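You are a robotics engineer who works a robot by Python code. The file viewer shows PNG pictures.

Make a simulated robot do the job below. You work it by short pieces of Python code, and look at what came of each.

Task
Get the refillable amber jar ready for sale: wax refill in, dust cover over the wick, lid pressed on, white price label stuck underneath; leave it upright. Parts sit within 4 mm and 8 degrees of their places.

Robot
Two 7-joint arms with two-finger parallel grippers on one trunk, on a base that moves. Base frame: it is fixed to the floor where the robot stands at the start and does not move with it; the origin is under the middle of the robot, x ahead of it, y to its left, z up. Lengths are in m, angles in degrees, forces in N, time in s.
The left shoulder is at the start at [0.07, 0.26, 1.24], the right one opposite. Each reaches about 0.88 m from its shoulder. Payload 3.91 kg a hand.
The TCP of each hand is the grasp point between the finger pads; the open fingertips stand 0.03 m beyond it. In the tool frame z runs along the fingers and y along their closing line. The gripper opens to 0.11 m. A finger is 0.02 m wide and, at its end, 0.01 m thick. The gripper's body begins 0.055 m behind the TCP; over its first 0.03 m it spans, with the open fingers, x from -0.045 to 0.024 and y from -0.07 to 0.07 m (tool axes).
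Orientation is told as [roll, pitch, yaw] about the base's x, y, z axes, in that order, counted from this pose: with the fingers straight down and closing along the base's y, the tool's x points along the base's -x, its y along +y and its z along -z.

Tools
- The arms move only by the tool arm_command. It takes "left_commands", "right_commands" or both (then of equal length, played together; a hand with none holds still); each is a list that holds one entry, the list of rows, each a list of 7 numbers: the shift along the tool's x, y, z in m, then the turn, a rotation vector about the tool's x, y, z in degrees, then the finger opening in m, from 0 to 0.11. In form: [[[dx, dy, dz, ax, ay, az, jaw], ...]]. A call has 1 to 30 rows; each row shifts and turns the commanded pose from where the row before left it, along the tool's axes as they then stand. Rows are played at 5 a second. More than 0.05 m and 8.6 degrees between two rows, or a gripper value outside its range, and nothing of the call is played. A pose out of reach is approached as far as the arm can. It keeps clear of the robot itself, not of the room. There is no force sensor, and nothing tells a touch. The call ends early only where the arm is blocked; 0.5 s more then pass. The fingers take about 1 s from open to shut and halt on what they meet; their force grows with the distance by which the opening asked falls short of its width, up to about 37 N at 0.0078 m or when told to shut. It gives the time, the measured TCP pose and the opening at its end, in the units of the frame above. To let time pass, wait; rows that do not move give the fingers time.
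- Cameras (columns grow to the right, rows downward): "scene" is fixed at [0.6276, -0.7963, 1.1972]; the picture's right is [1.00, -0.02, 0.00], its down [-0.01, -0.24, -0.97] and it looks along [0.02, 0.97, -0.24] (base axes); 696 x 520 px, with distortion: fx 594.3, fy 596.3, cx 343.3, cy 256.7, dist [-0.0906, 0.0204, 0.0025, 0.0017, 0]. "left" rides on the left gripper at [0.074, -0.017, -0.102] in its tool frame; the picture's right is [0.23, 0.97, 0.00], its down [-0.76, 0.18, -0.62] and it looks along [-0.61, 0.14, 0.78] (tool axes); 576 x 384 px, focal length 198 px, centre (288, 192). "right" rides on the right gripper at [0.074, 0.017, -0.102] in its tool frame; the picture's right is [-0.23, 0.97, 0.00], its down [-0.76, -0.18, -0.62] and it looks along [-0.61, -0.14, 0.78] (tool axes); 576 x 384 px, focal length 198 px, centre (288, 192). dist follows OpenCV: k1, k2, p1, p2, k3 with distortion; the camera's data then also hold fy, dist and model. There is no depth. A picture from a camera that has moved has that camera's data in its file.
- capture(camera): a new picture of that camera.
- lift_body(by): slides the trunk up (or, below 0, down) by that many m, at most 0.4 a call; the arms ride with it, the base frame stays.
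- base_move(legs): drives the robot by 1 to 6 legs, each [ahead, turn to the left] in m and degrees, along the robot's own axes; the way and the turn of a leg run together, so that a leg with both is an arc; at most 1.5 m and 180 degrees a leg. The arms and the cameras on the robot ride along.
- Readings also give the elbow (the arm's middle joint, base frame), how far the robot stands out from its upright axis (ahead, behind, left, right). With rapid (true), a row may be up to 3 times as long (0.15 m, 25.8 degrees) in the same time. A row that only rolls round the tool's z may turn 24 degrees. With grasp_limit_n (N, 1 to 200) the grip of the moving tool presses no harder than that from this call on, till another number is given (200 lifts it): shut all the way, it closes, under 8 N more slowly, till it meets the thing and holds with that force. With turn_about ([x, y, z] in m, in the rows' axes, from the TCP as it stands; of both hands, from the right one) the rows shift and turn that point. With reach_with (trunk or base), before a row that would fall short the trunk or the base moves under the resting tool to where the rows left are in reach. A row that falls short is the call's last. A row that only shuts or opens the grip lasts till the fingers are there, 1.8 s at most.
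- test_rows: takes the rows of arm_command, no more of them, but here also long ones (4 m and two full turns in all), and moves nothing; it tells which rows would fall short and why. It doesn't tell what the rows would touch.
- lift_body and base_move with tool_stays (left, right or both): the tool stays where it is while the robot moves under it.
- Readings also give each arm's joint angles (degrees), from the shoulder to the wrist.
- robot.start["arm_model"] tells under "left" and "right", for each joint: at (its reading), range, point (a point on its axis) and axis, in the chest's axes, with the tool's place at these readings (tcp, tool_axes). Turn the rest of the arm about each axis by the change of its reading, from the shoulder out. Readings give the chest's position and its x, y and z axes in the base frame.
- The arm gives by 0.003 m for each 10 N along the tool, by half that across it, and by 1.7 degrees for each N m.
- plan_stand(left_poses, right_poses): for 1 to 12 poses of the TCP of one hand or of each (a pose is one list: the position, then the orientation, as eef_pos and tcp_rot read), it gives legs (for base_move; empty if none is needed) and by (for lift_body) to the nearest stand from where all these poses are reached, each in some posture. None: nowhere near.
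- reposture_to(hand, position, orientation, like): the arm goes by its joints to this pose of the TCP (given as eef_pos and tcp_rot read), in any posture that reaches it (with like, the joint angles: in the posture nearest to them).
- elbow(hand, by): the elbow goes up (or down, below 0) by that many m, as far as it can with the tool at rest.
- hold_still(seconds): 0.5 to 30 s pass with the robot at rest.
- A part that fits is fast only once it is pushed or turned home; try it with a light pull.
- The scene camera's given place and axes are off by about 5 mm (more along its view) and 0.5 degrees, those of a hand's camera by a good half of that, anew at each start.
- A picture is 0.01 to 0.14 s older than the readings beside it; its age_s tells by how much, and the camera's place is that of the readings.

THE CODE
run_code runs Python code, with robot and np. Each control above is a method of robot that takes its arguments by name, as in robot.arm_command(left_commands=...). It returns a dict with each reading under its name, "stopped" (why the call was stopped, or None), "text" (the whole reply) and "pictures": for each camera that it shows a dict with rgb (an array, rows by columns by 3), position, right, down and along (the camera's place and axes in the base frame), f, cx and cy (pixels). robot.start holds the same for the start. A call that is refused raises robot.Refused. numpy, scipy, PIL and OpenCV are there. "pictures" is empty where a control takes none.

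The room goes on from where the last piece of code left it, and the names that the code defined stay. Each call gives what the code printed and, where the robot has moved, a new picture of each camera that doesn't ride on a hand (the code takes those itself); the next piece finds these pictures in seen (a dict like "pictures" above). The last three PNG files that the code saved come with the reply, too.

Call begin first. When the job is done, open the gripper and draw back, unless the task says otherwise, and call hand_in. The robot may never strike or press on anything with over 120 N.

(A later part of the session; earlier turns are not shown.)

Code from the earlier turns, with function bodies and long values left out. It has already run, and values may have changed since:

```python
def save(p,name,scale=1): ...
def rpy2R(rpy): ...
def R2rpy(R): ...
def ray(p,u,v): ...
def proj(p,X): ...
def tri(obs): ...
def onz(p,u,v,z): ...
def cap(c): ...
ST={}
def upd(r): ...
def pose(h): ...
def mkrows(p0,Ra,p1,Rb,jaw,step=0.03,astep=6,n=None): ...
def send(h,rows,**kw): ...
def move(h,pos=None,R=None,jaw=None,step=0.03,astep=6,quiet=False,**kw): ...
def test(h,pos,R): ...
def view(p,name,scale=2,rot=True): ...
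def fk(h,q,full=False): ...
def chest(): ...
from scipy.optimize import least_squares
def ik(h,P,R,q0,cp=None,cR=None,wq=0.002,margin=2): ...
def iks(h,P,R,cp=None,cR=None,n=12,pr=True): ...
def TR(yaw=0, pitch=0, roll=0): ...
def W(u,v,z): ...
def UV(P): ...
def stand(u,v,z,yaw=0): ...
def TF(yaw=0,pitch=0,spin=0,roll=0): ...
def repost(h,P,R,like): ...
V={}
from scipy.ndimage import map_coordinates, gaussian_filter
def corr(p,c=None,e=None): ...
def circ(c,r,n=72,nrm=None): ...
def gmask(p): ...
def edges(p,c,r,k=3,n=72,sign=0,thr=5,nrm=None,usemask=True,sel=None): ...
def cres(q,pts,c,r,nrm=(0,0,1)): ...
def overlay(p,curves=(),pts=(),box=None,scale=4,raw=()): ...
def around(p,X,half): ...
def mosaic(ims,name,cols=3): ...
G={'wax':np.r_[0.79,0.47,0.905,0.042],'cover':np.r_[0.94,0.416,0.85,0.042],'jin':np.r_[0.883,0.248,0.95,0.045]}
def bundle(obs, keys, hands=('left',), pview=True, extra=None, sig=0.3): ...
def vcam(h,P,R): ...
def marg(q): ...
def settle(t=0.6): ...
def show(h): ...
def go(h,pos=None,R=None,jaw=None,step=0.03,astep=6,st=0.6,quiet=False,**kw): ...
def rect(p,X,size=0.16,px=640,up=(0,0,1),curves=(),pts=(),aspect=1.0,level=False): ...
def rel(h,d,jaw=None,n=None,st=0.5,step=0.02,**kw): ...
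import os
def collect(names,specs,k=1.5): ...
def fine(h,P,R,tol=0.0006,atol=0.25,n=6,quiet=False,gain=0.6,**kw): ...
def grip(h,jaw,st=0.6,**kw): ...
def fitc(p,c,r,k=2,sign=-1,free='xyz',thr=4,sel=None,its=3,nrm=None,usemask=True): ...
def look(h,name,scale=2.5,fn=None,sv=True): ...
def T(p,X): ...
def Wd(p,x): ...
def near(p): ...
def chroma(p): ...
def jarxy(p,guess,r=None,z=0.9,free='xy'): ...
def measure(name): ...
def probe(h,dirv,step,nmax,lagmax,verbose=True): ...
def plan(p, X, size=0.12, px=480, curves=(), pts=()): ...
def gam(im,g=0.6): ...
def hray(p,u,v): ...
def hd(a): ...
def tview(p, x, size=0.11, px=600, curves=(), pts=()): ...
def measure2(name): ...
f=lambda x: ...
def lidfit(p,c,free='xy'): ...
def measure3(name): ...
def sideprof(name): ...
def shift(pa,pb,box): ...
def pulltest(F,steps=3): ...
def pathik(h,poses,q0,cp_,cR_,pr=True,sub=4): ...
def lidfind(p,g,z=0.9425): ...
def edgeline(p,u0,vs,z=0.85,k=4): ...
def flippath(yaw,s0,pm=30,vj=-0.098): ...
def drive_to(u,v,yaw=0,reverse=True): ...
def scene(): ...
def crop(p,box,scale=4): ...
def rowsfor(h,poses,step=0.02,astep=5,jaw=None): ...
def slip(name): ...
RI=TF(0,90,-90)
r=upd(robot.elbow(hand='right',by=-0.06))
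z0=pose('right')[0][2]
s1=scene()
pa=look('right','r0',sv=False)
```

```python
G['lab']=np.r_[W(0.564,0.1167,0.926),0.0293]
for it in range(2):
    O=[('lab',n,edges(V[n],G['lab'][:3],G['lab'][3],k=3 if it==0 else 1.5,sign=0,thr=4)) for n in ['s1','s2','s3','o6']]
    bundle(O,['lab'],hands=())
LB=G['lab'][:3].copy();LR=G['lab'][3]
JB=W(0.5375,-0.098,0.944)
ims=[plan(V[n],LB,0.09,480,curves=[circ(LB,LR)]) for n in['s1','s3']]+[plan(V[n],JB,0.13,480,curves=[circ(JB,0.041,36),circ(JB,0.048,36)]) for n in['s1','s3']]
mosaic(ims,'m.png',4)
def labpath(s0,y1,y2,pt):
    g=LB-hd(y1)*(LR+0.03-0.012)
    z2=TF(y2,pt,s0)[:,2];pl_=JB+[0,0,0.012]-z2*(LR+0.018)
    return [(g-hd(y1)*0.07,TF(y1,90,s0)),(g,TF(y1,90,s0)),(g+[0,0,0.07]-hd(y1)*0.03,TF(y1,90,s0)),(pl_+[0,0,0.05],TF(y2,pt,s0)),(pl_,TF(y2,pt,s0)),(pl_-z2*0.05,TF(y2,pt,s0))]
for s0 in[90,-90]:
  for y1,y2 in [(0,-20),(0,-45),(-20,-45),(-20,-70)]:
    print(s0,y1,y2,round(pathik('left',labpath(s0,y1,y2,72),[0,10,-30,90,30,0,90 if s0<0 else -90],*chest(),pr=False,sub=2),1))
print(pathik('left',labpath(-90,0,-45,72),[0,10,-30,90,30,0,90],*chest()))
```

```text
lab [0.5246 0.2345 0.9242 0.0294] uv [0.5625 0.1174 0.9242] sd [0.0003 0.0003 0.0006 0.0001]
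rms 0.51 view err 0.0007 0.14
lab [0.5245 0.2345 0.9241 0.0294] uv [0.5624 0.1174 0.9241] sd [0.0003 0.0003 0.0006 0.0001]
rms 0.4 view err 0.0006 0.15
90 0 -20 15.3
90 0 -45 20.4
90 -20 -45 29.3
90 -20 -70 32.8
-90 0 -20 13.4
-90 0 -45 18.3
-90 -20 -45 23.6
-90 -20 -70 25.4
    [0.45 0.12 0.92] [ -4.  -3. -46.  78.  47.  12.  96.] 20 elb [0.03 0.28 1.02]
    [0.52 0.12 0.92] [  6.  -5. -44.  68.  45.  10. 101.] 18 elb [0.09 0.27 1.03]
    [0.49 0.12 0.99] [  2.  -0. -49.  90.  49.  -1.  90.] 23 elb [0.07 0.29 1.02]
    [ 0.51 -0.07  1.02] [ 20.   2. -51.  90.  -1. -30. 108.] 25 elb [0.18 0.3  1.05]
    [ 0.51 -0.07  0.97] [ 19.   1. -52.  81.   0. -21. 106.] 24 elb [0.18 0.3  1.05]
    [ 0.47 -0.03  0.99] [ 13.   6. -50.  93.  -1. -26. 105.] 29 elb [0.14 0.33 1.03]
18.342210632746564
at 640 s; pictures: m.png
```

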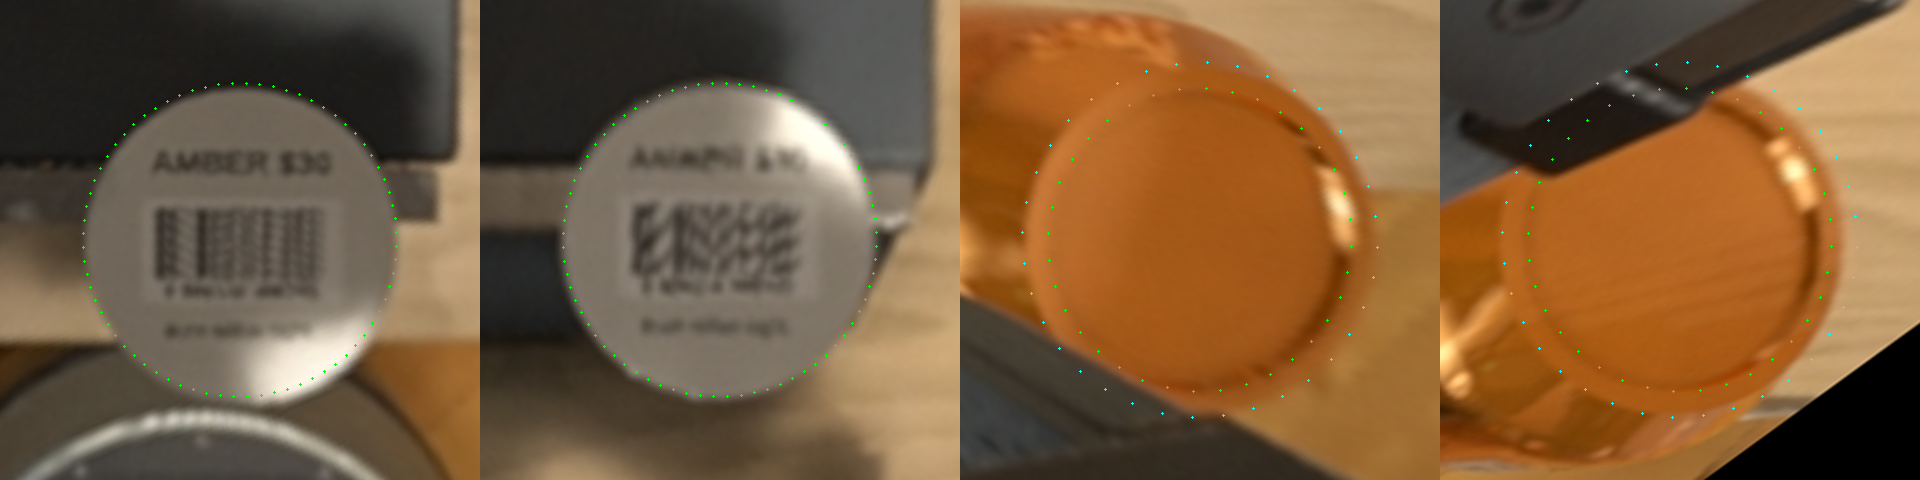

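```python
go('left',W(0.52,0.25,1.16),TF(0,10,25))
Pt=W(0.56,0.25,1.14)
q,e=ik('left',Pt,TF(0,75,-90),[15,15,-40,115,35,-45,95]);print(q,e)
try:
    r=repost('left',Pt,TF(0,75,-90),q)
except robot.Refused as ex: print('refused',ex)
```

```text
left uvz [0.5218 0.2516 1.1608] rpy [4.0, -9.1, -13.3] w 0.11 q [ 105   26 -110  103  -72    0  140] elb [0.38 0.46 1.48] t 642.5
[ 15.6319  14.3428 -36.6197 118.0195  43.1433 -52.6913  84.8383] 1.369463136858452e-06
None
left uvz [0.5607 0.2507 1.1391] rpy [-75.1, 0.1, 102.1] w 0.11 q [ 51  32 -95 116  82 -63 104] elb [0.29 0.49 1.18] t 646.4
at 646 s; pictures: scene
```

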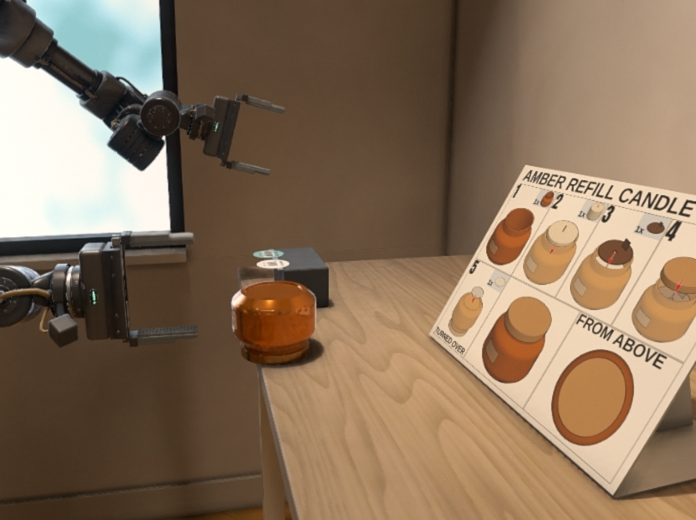

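```python
r=upd(robot.elbow(hand='left',by=-0.1));settle();show('left')
YP=-10;RP=TF(YP,90,-90)
GP=LB-hd(YP)*(LR+0.03-0.012)
go('left',W(0.45,0.16,1.04),RP,jaw=0.024)
go('left',GP-hd(YP)*0.05,RP,step=0.02)
fine('left',GP-hd(YP)*0.025,RP,tol=0.001,n=3)
pl=look('left','t2',fn='left');s1=scene()
mosaic([gam(rect(pl,LB,0.1,700,level=True,curves=[circ(LB,LR)]),0.7),gam(crop(s1,(200,220,340,310),5),0.7)],'m.png',2)
```

```text
left uvz [0.5604 0.2501 1.1382] rpy [-75.1, -0.1, 102.2] w 0.11 q [ 25  24 -55 118  57 -56  92] elb [0.21 0.45 1.09] t 648.4
left uvz [0.452  0.1601 1.0413] rpy [-90.0, 0.2, 92.4] w 0.0237 q [  9  21 -69 109  59 -15  96] elb [0.1  0.42 1.04] t 650.8
left uvz [0.4642 0.1347 0.9249] rpy [-90.0, 0.2, 92.4] w 0.0237 q [  9  12 -69  78  57   0 113] elb [0.11 0.37 1.03] t 653.1
fine 2 err mm [-0.1 -0.1  0.6] deg [-0.3  -0.11  0.1 ]
at 657 s; pictures: scene, left.png, m.png
```

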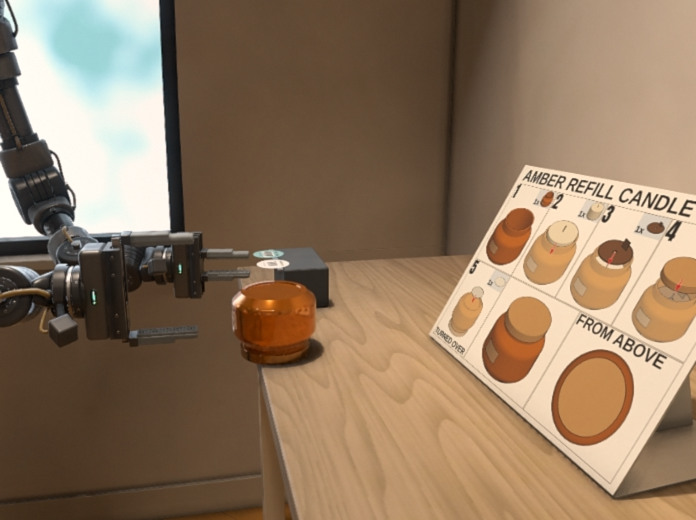

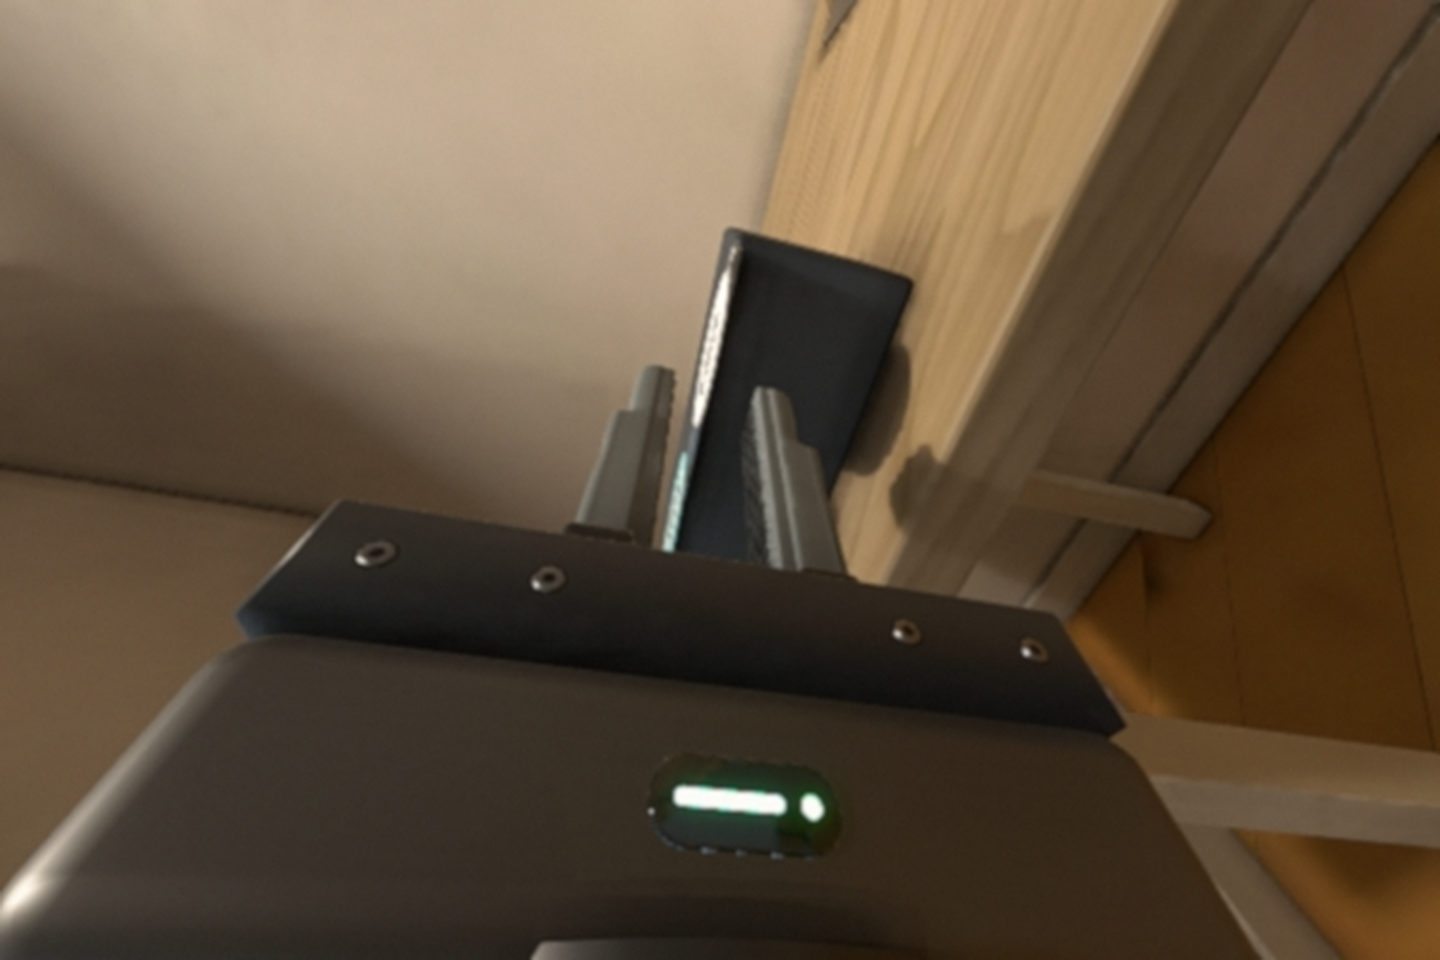

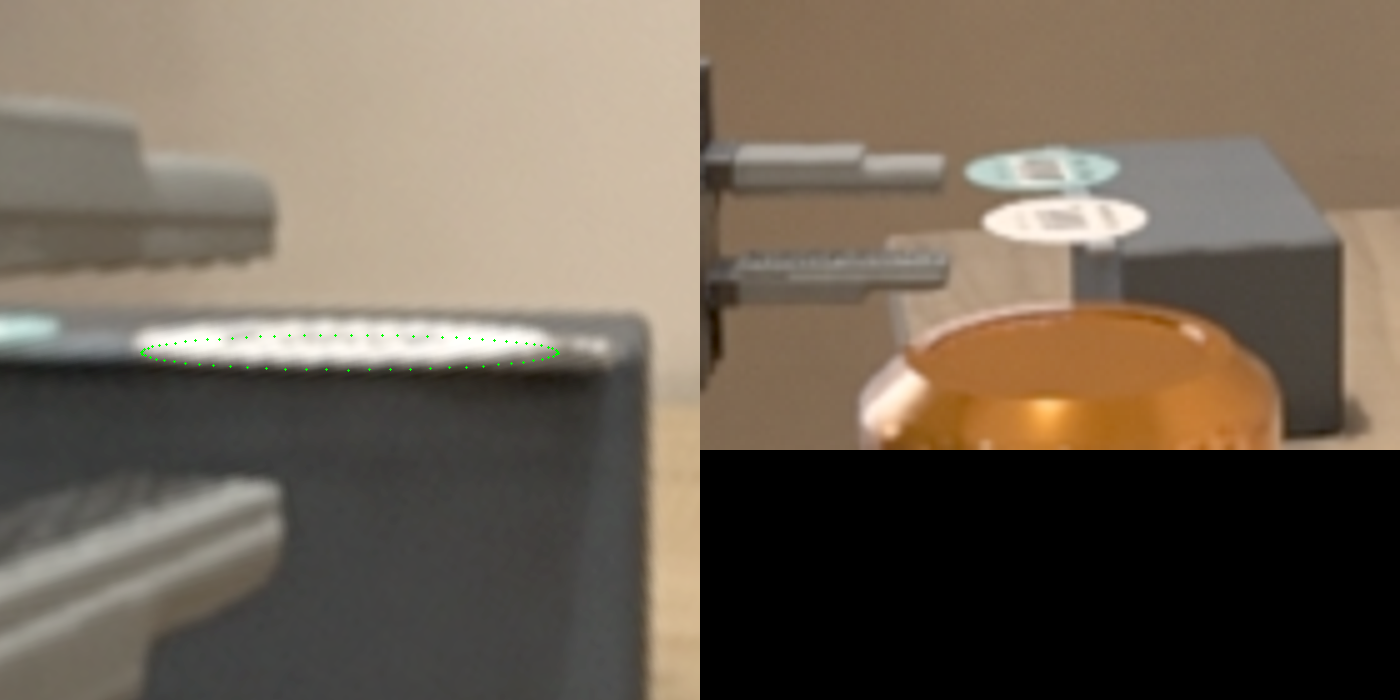

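```python
LB[2]=0.9249;GP=LB-hd(YP)*(LR+0.03-0.011)
rel('left',GP-pl['P'],step=0.005)
grip('left',0.009)
def labcheck(name):
    pl=look('left',name,sv=False);s1=scene();print(T(pl,LB),R2rpy(pl['R']))
    X=Wd(pl,[0,0,0.04])
    mid=np.array([Wd(pl,[0.01,0,z]) for z in np.arange(0,0.03,0.003)])
    c=Wd(pl,[0,0,0.0484])
    mosaic([gam(rect(pl,X,0.08,700,level=True,curves=[mid,circ(c,LR,nrm=pl['R'][:,1])]),0.7),gam(crop(s1,(230,235,300,305),10),0.7)],'m.png',2)
    return pl
pl=labcheck('t3')
```

```text
width 0.0092
[-0.0006 -0.0012  0.0481] [-90.066    0.2185  92.3942]
at 660 s; pictures: scene, m.png
```

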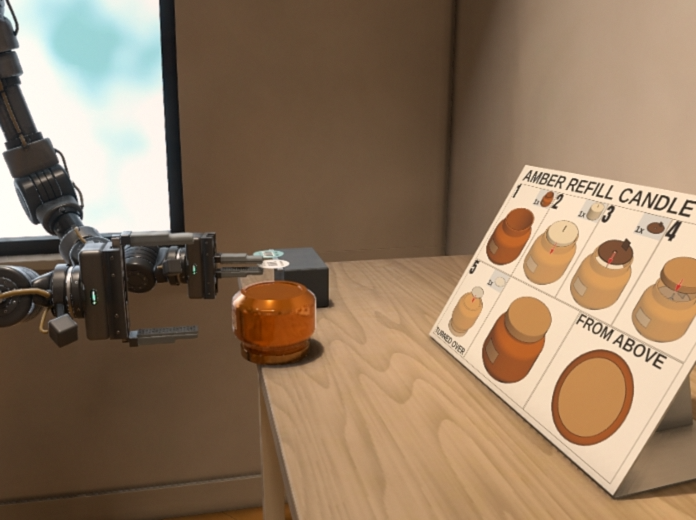

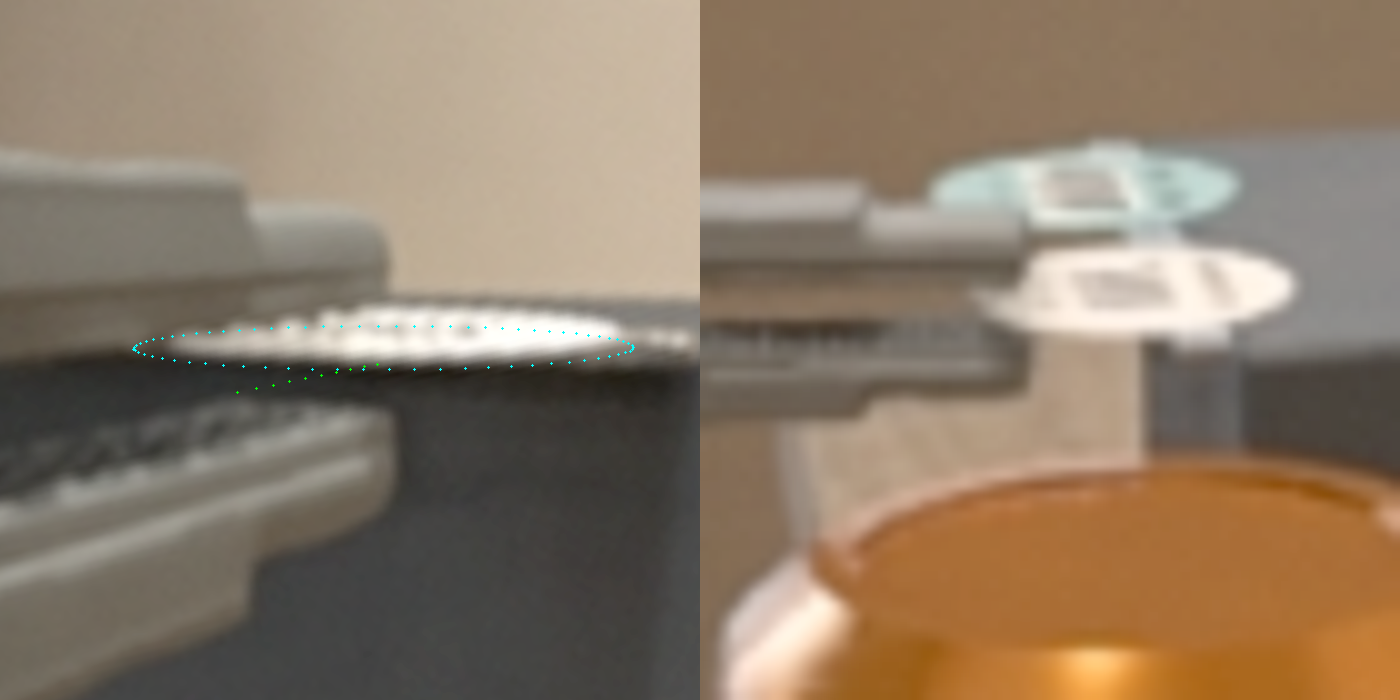

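```python
rel('left',[0,0,0.0009],st=0.8)
pl=labcheck('t4')
```

```text
[-0.     -0.0009  0.0471] [-90.0424   0.2462  92.3788]
at 661 s; pictures: scene, m.png
```

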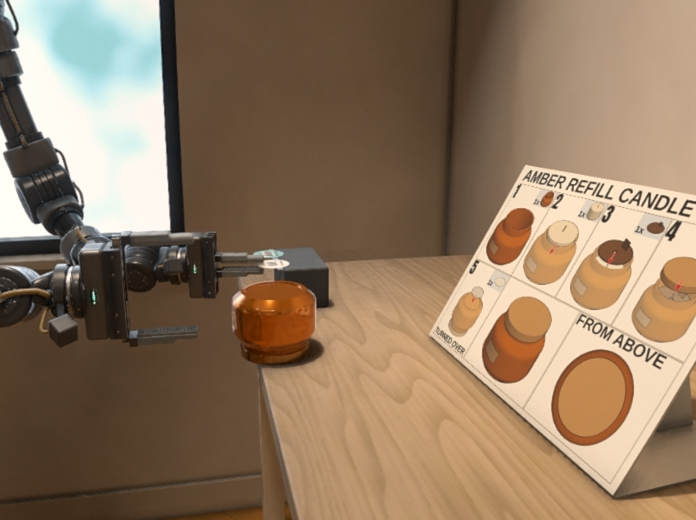

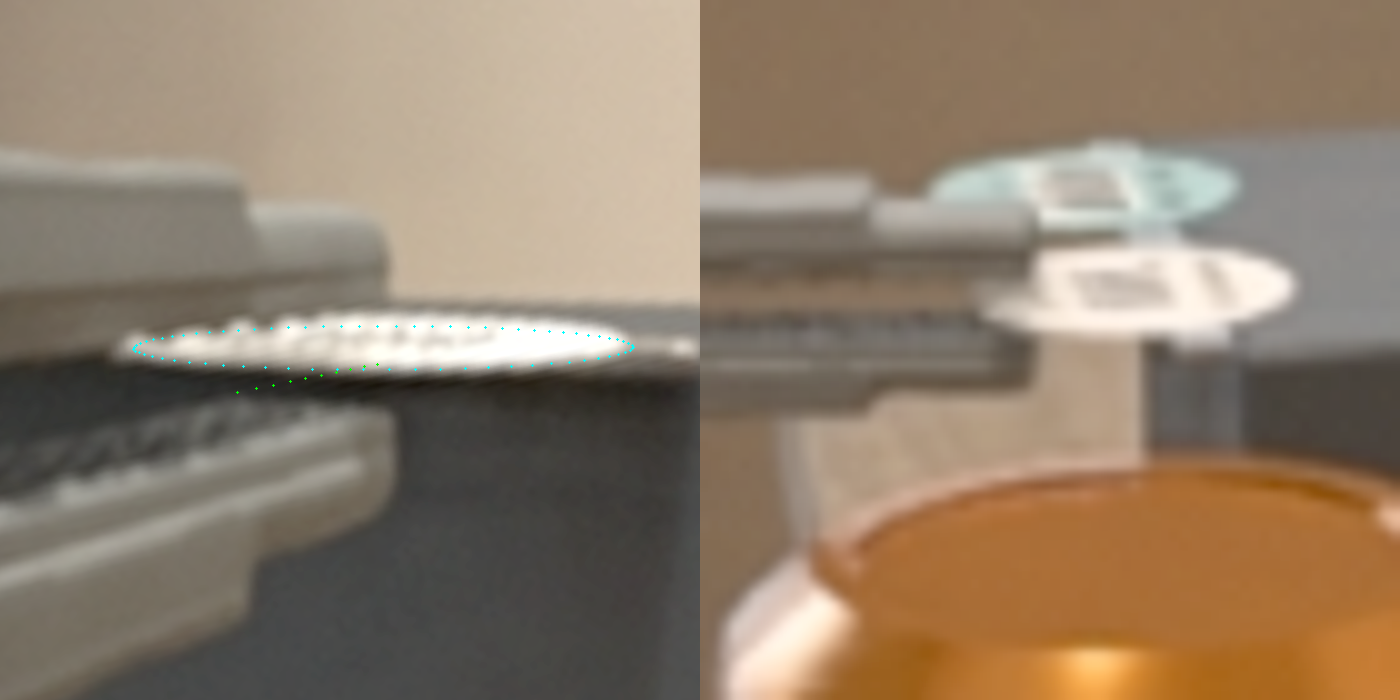

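```python
rel('left',[0,0,0.0004],st=0.6)
grip('left',0.004,st=0)
grip('left',0.0,grasp_limit_n=15)
pl=labcheck('t5');os.rename('m.png','m1.png')
rel('left',[0,0,0.004],n=3,st=0.6)
pl=labcheck('t6');os.rename('m.png','m2.png')
rel('left',np.array([0,0,0.012])-hd(YP)*0.012,n=5,st=0.6)
pl=labcheck('t7');print(ST['left_gripper_width'])
```

```text
width 0.0032
width 0.0
[-0.0003 -0.      0.0478] [-90.0144   0.2032  92.4407]
[-0.0003  0.0047  0.0472] [-89.9888   0.2663  92.3999]
[0.0006 0.0169 0.0595] [-90.0388   0.2381  92.4295]
0.0
at 668 s; pictures: scene, m1.png, m2.png, m.png
```

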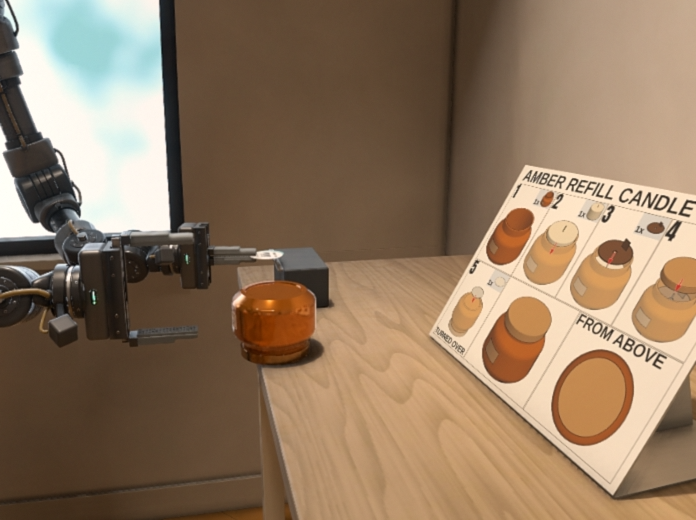

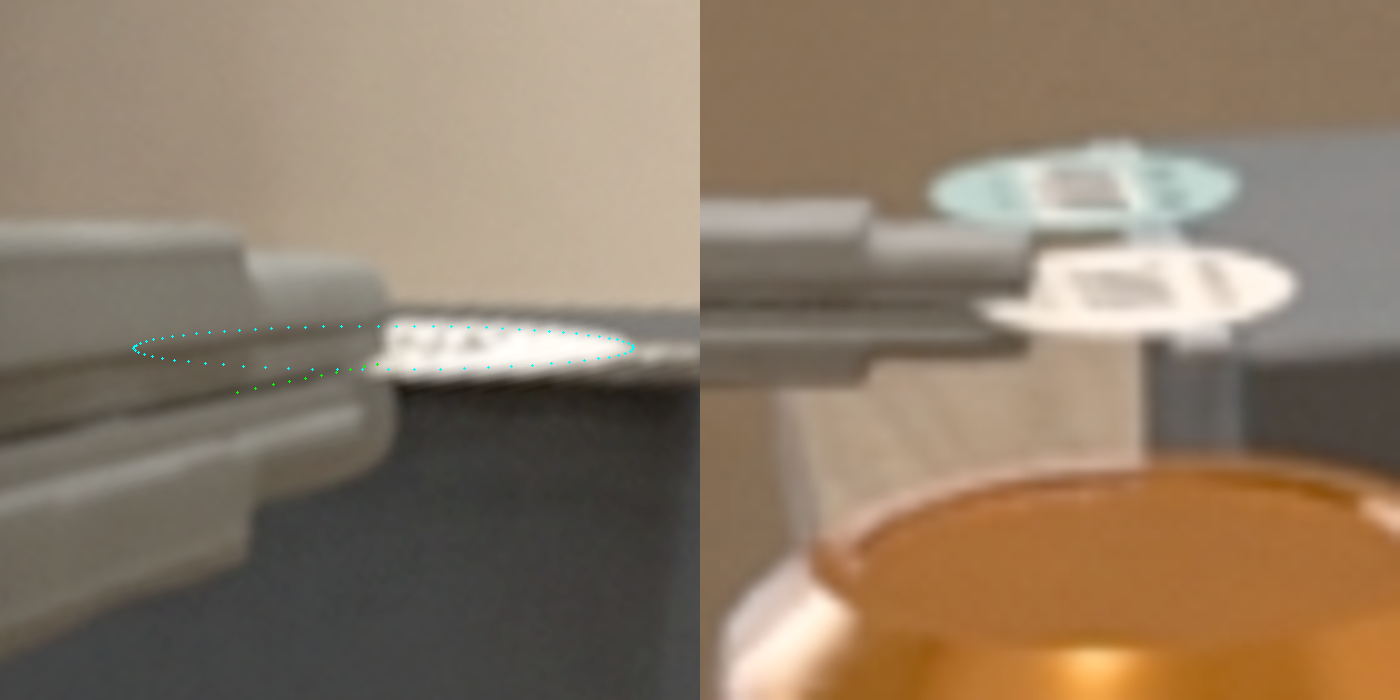

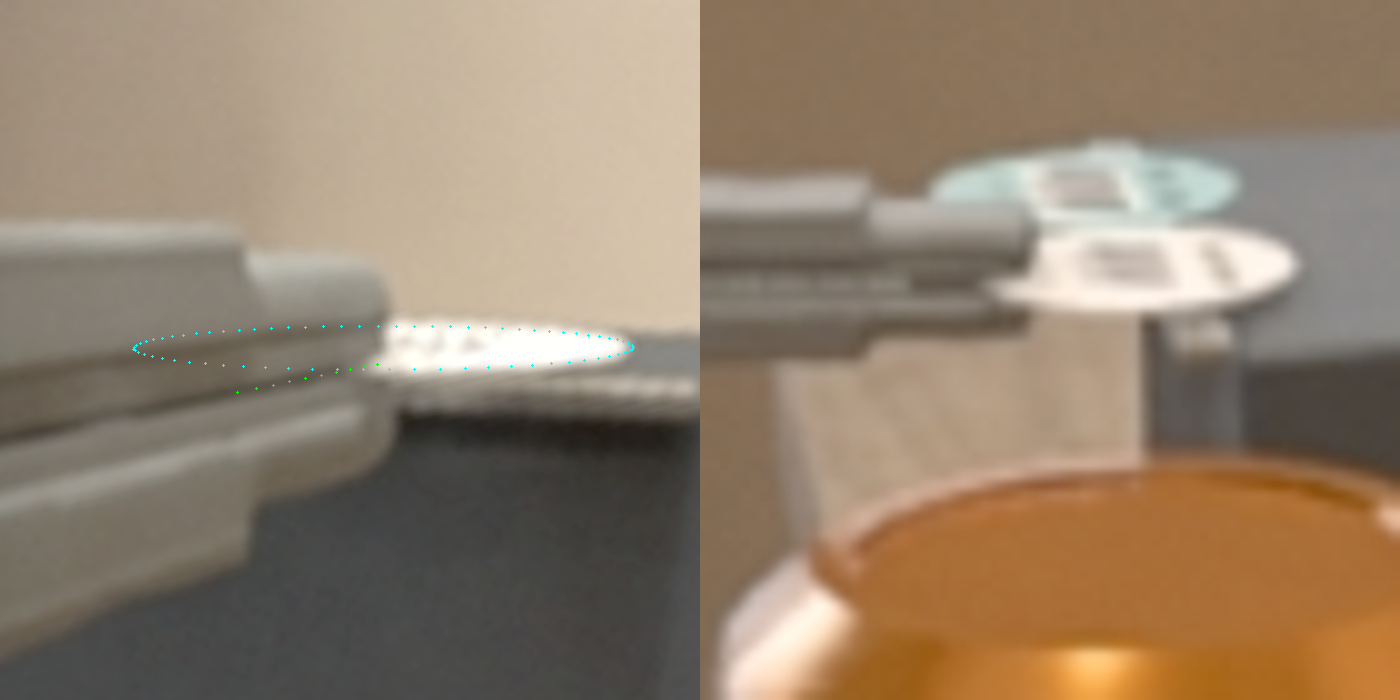

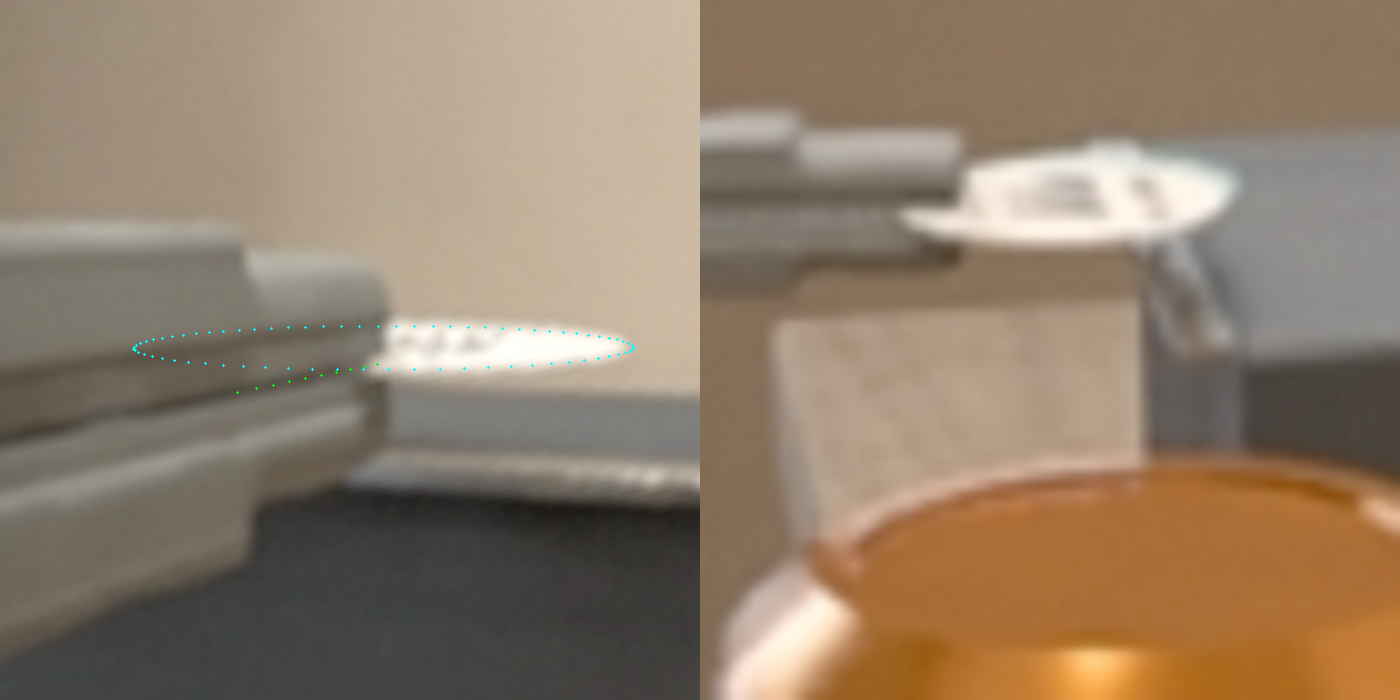

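```python
LT_=np.array([-0.0003,0,0.0478])
go('left',W(0.48,0.13,1.0),TF(-30,85,-90),step=0.012,astep=4)
cp,cR=chest();q0=np.array(ST['right_joint angles'])
for yaw in [0,30,60]:
  for pitch in [10,20,30]:
    for spin in [-90,-130,-170]:
      R=TF(yaw,pitch,spin);P=JB-R[:,2]*0.03
      m=[]
      for dz in [0,0.06]:
        q,e=ik('right',P+[0,0,dz],R,[25,5,-20,95,0,-90,spin*0.9]);m.append(round(marg(q)) if e<0.002 else -1)
      c=vcam('right',P,R)
      if min(m)>8: print((yaw,pitch,spin),m,q.round(0),'cam',UV(c['position']-JB).round(3),'elb',UV(cp+cR@fk('right',q,True)[2][3]).round(2))
```

```text
left uvz [0.4794 0.1257 0.9989] rpy [-84.9, -0.3, 72.2] w 0.0 q [ 19  28 -72 101  36 -14 117] elb [0.16 0.47 1.07] t 670.4
(0, 20, -90) [19, 9] [  24.    2.  -24.  103.   14. -106.  -80.] cam [-0.061 -0.074  0.118] elb [ 0.21 -0.21  1.06]
(0, 20, -130) [19, 9] [  22.   -1.  -17.  103.   -2. -106. -112.] cam [-0.013 -0.068  0.136] elb [ 0.2  -0.19  1.06]
(0, 30, -90) [29, 19] [ 20.   7. -28. 108.  11. -96. -72.] cam [-0.081 -0.074  0.106] elb [ 0.19 -0.23  1.05]
(0, 30, -130) [29, 19] [  18.    4.  -21.  108.   -7.  -96. -103.] cam [-0.036 -0.068  0.132] elb [ 0.18 -0.22  1.05]
(0, 30, -170) [30, 18] [  18.   -3.   -7.  107.  -38.  -97. -125.] cam [-0.005 -0.03   0.149] elb [ 0.18 -0.18  1.05]
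(30, 20, -90) [11, 9] [  22.   -8.   -5.  102.    7. -106. -120.] cam [-0.016 -0.095  0.118] elb [ 0.2  -0.15  1.06]
at 670 s; pictures: scene
```

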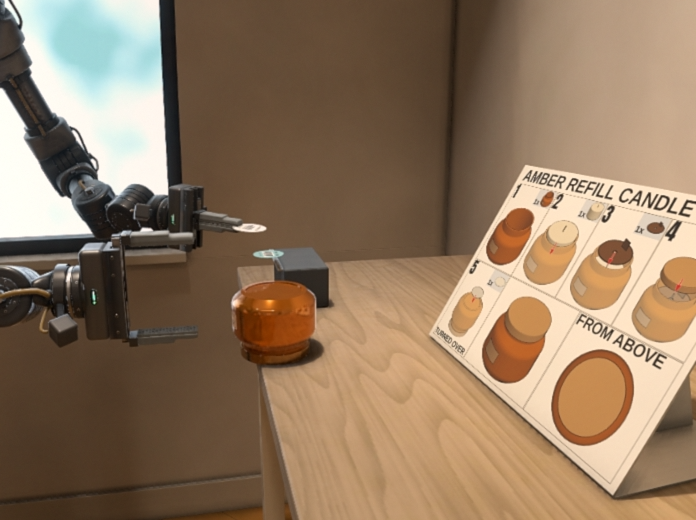

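```python
RPn=TF(0,22,-100)
def lowpt(R,w=0.0):
    # lowest edge middle of the shut fingertips, tool frame
    ys=np.array([[0,s_*(0.009+w/2),0.03] for s_ in(-1,1)]);return ys[np.argmin(ys@R[2])]
LP=lowpt(RPn);print(LP,RPn@LP)
go('right',W(0.46,-0.16,1.05),TF(0,60,-95),jaw=0.0)
go('right',JB-RPn@LP+[0,0,0.06],RPn,step=0.02)
p1=look('right','u1',fn='right')
go('right',JB-RPn@LP+[0,0,0.04]+hd(90)*0.035,RPn,step=0.02)
p2=look('right','u2',fn='right2')
cv=[circ(JB,0.041,36),circ(JB,0.048,36)]
mosaic([gam(plan(p,JB,0.14,700,curves=cv),0.8) for p in(p1,p2)],'m.png',2)
```

```text
[0.    0.009 0.03 ] [ 0.0033 -0.0009 -0.0311]
right uvz [ 0.4616 -0.1579  1.0497] rpy [-60.3, 4.7, 104.8] w 0.0001 q [   7   23  -48  126   60  -59 -105] elb [ 0.1  -0.33  1.05] t 673.0
right uvz [ 0.534  -0.0954  1.0372] rpy [-21.4, 3.6, 111.4] w 0.0001 q [  36   11  -51   98   66 -109 -115] elb [ 0.27 -0.26  1.11] t 676.1
right uvz [ 0.5344 -0.0618  1.0123] rpy [-22.0, 3.8, 111.5] w 0.0001 q [  34    6  -51   93   66 -104 -115] elb [ 0.26 -0.22  1.1 ] t 678.3
at 678 s; pictures: scene, right.png, right2.png, m.png
```

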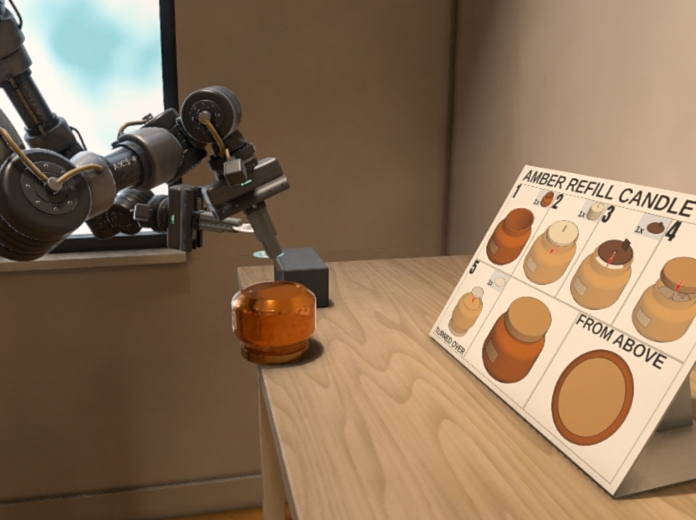

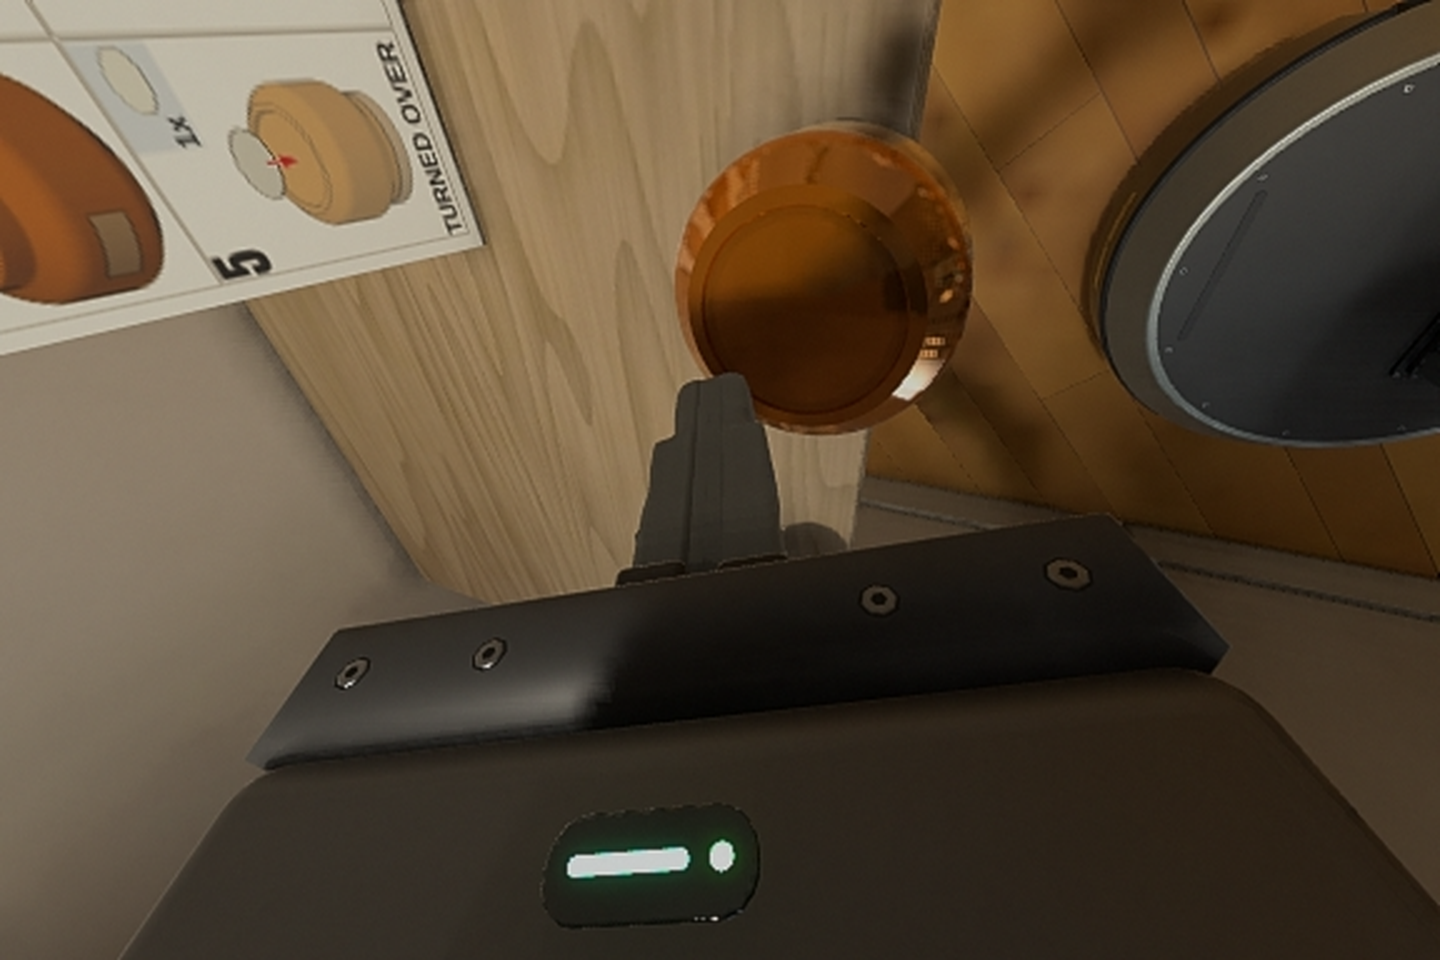

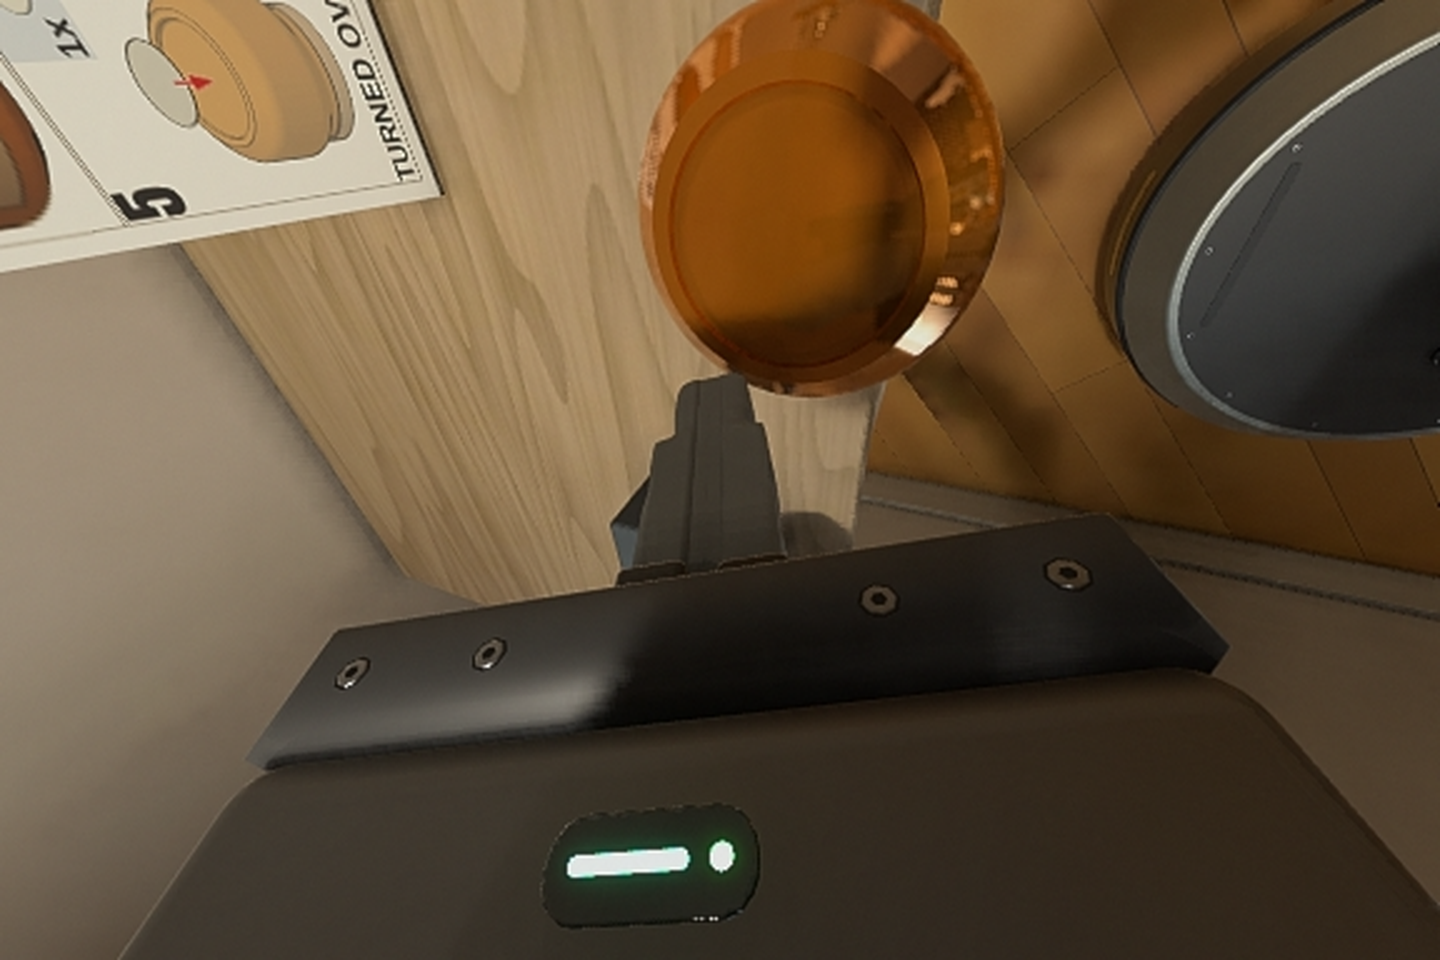

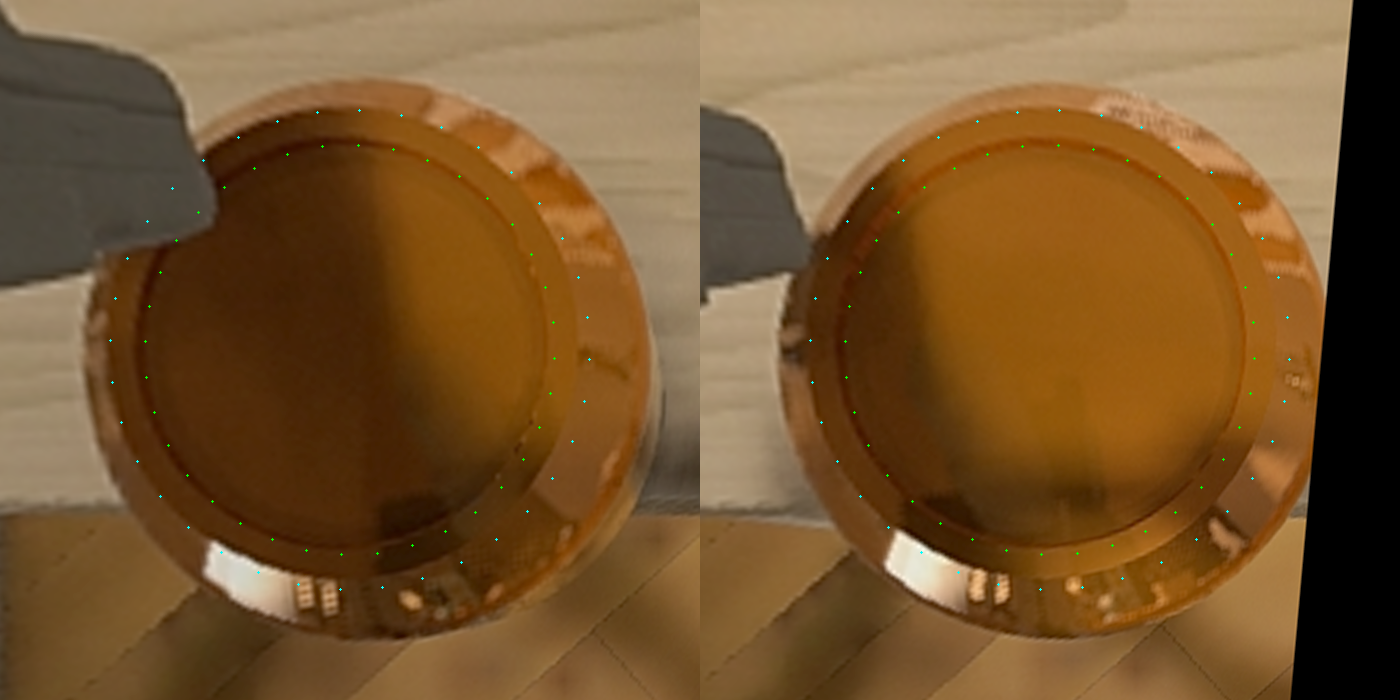

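```python
def ridgefit(p,c,r=0.0412,k=0.003,mask=None,its=2):
    c=np.array(c,float).copy();q=corr(p);g=np.log(p['rgb'].astype(float)[...,:2].sum(2)+10)
    for it in range(its):
        rs=r+np.arange(-k-0.002,k+0.002,0.0001);pts=[];ws=[]
        for a in np.radians(np.arange(0,360,4)):
            pr=0;ok=True
            for da in(-0.025,0,0.025):
                d=np.array([np.cos(a+da),np.sin(a+da),0]);uv=proj(q,c+np.outer(rs,d))
                if uv.min()<1 or uv[:,0].max()>574 or uv[:,1].max()>382: ok=False;break
                pr=pr+map_coordinates(g,[uv[:,1]-.5,uv[:,0]-.5],order=1)/3
                bl=map_coordinates(p['rgb'][...,2].astype(float)/(p['rgb'][...,0]+4.),[uv[:,1]-.5,uv[:,0]-.5],order=1)
                if bl.max()>0.6: ok=False;break
            if not ok: continue
            d2=gaussian_filter(pr,5,order=2)[20:-20];j=np.argmax(d2)
            if 0<j<len(d2)-1: pts.append(c[:2]+rs[20+j]*np.array([np.cos(a),np.sin(a)]))
        pts=np.array(pts)
        s_=least_squares(lambda x:np.r_[np.linalg.norm(pts-x[:2],axis=1)-x[2],(x[2]-r)*(0 if len(pts)>55 else 3)],np.r_[c[:2],r],loss='cauchy',f_scale=0.0003,x_scale=0.001)
        c[:2]=s_.x[:2];rr=s_.x[2];k=0.002
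    return c,rr,len(pts),np.median(np.abs(s_.fun))
for n in['u1','u2']:
    c,rr,m,e=ridgefit(V[n],JB+hd(50)*0.002);print(UV(c),rr,m,e)
JB=c.copy()
go('right',JB-RPn@LP+[0,0,0.02],RPn,step=0.01)
go('right',JB-RPn@LP+[0,0,0.005],RPn,step=0.005)
p=look('right','u3',fn='right');c,rr,m,e=ridgefit(p,JB);print(UV(c),rr,m,e)
lag=probe('right',[0,0,-1],0.0015,10,0.0025)
P,R=pose('right');print('tip',UV(P+R@LP))
rel('right',[0,0,0.05])
```

```text
[ 0.5388 -0.0964  0.944 ] 0.04045811428459383 82 0.0001466856850972295
[ 0.5388 -0.0963  0.944 ] 0.04039493687988763 83 8.857251131405217e-05
right uvz [ 0.5361 -0.0959  0.9969] rpy [-21.6, 3.6, 111.5] w 0.0001 q [  29    6  -42   93   65 -101 -122] elb [ 0.24 -0.22  1.08] t 680.2
right uvz [ 0.5346 -0.0952  0.9805] rpy [-21.5, 3.5, 111.5] w 0.0001 q [  27    3  -39   91   64  -97 -125] elb [ 0.23 -0.21  1.07] t 682.0
[ 0.538  -0.0957  0.944 ] 0.04049005083139391 73 0.00013346611739349645
0.0015 [0.5444 0.0222 0.9795] lag 0.0005 [-21.5, 3.5, 111.5] 0.0001
0.003 [0.5452 0.0218 0.9771] lag -0.0004 [-21.4, 3.5, 111.5] 0.0001
0.0045 [0.5441 0.0222 0.9767] lag 0.0007 [-21.4, 3.5, 111.5] 0.0001
0.006 [0.5429 0.0233 0.9744] lag -0.0001 [-21.4, 3.5, 111.5] 0.0001
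0.0075 [0.5433 0.0227 0.9741] lag 0.0011 [-21.5, 3.4, 111.5] 0.0001
0.009 [0.5434 0.0227 0.974 ] lag 0.0025 [-21.5, 3.4, 111.4] 0.0001
0.0105 [0.5431 0.0229 0.974 ] lag 0.004 [-21.7, 3.9, 111.5] 0.0001
tip [ 0.5385 -0.095   0.9429]
at 691 s; pictures: scene, right.png
```

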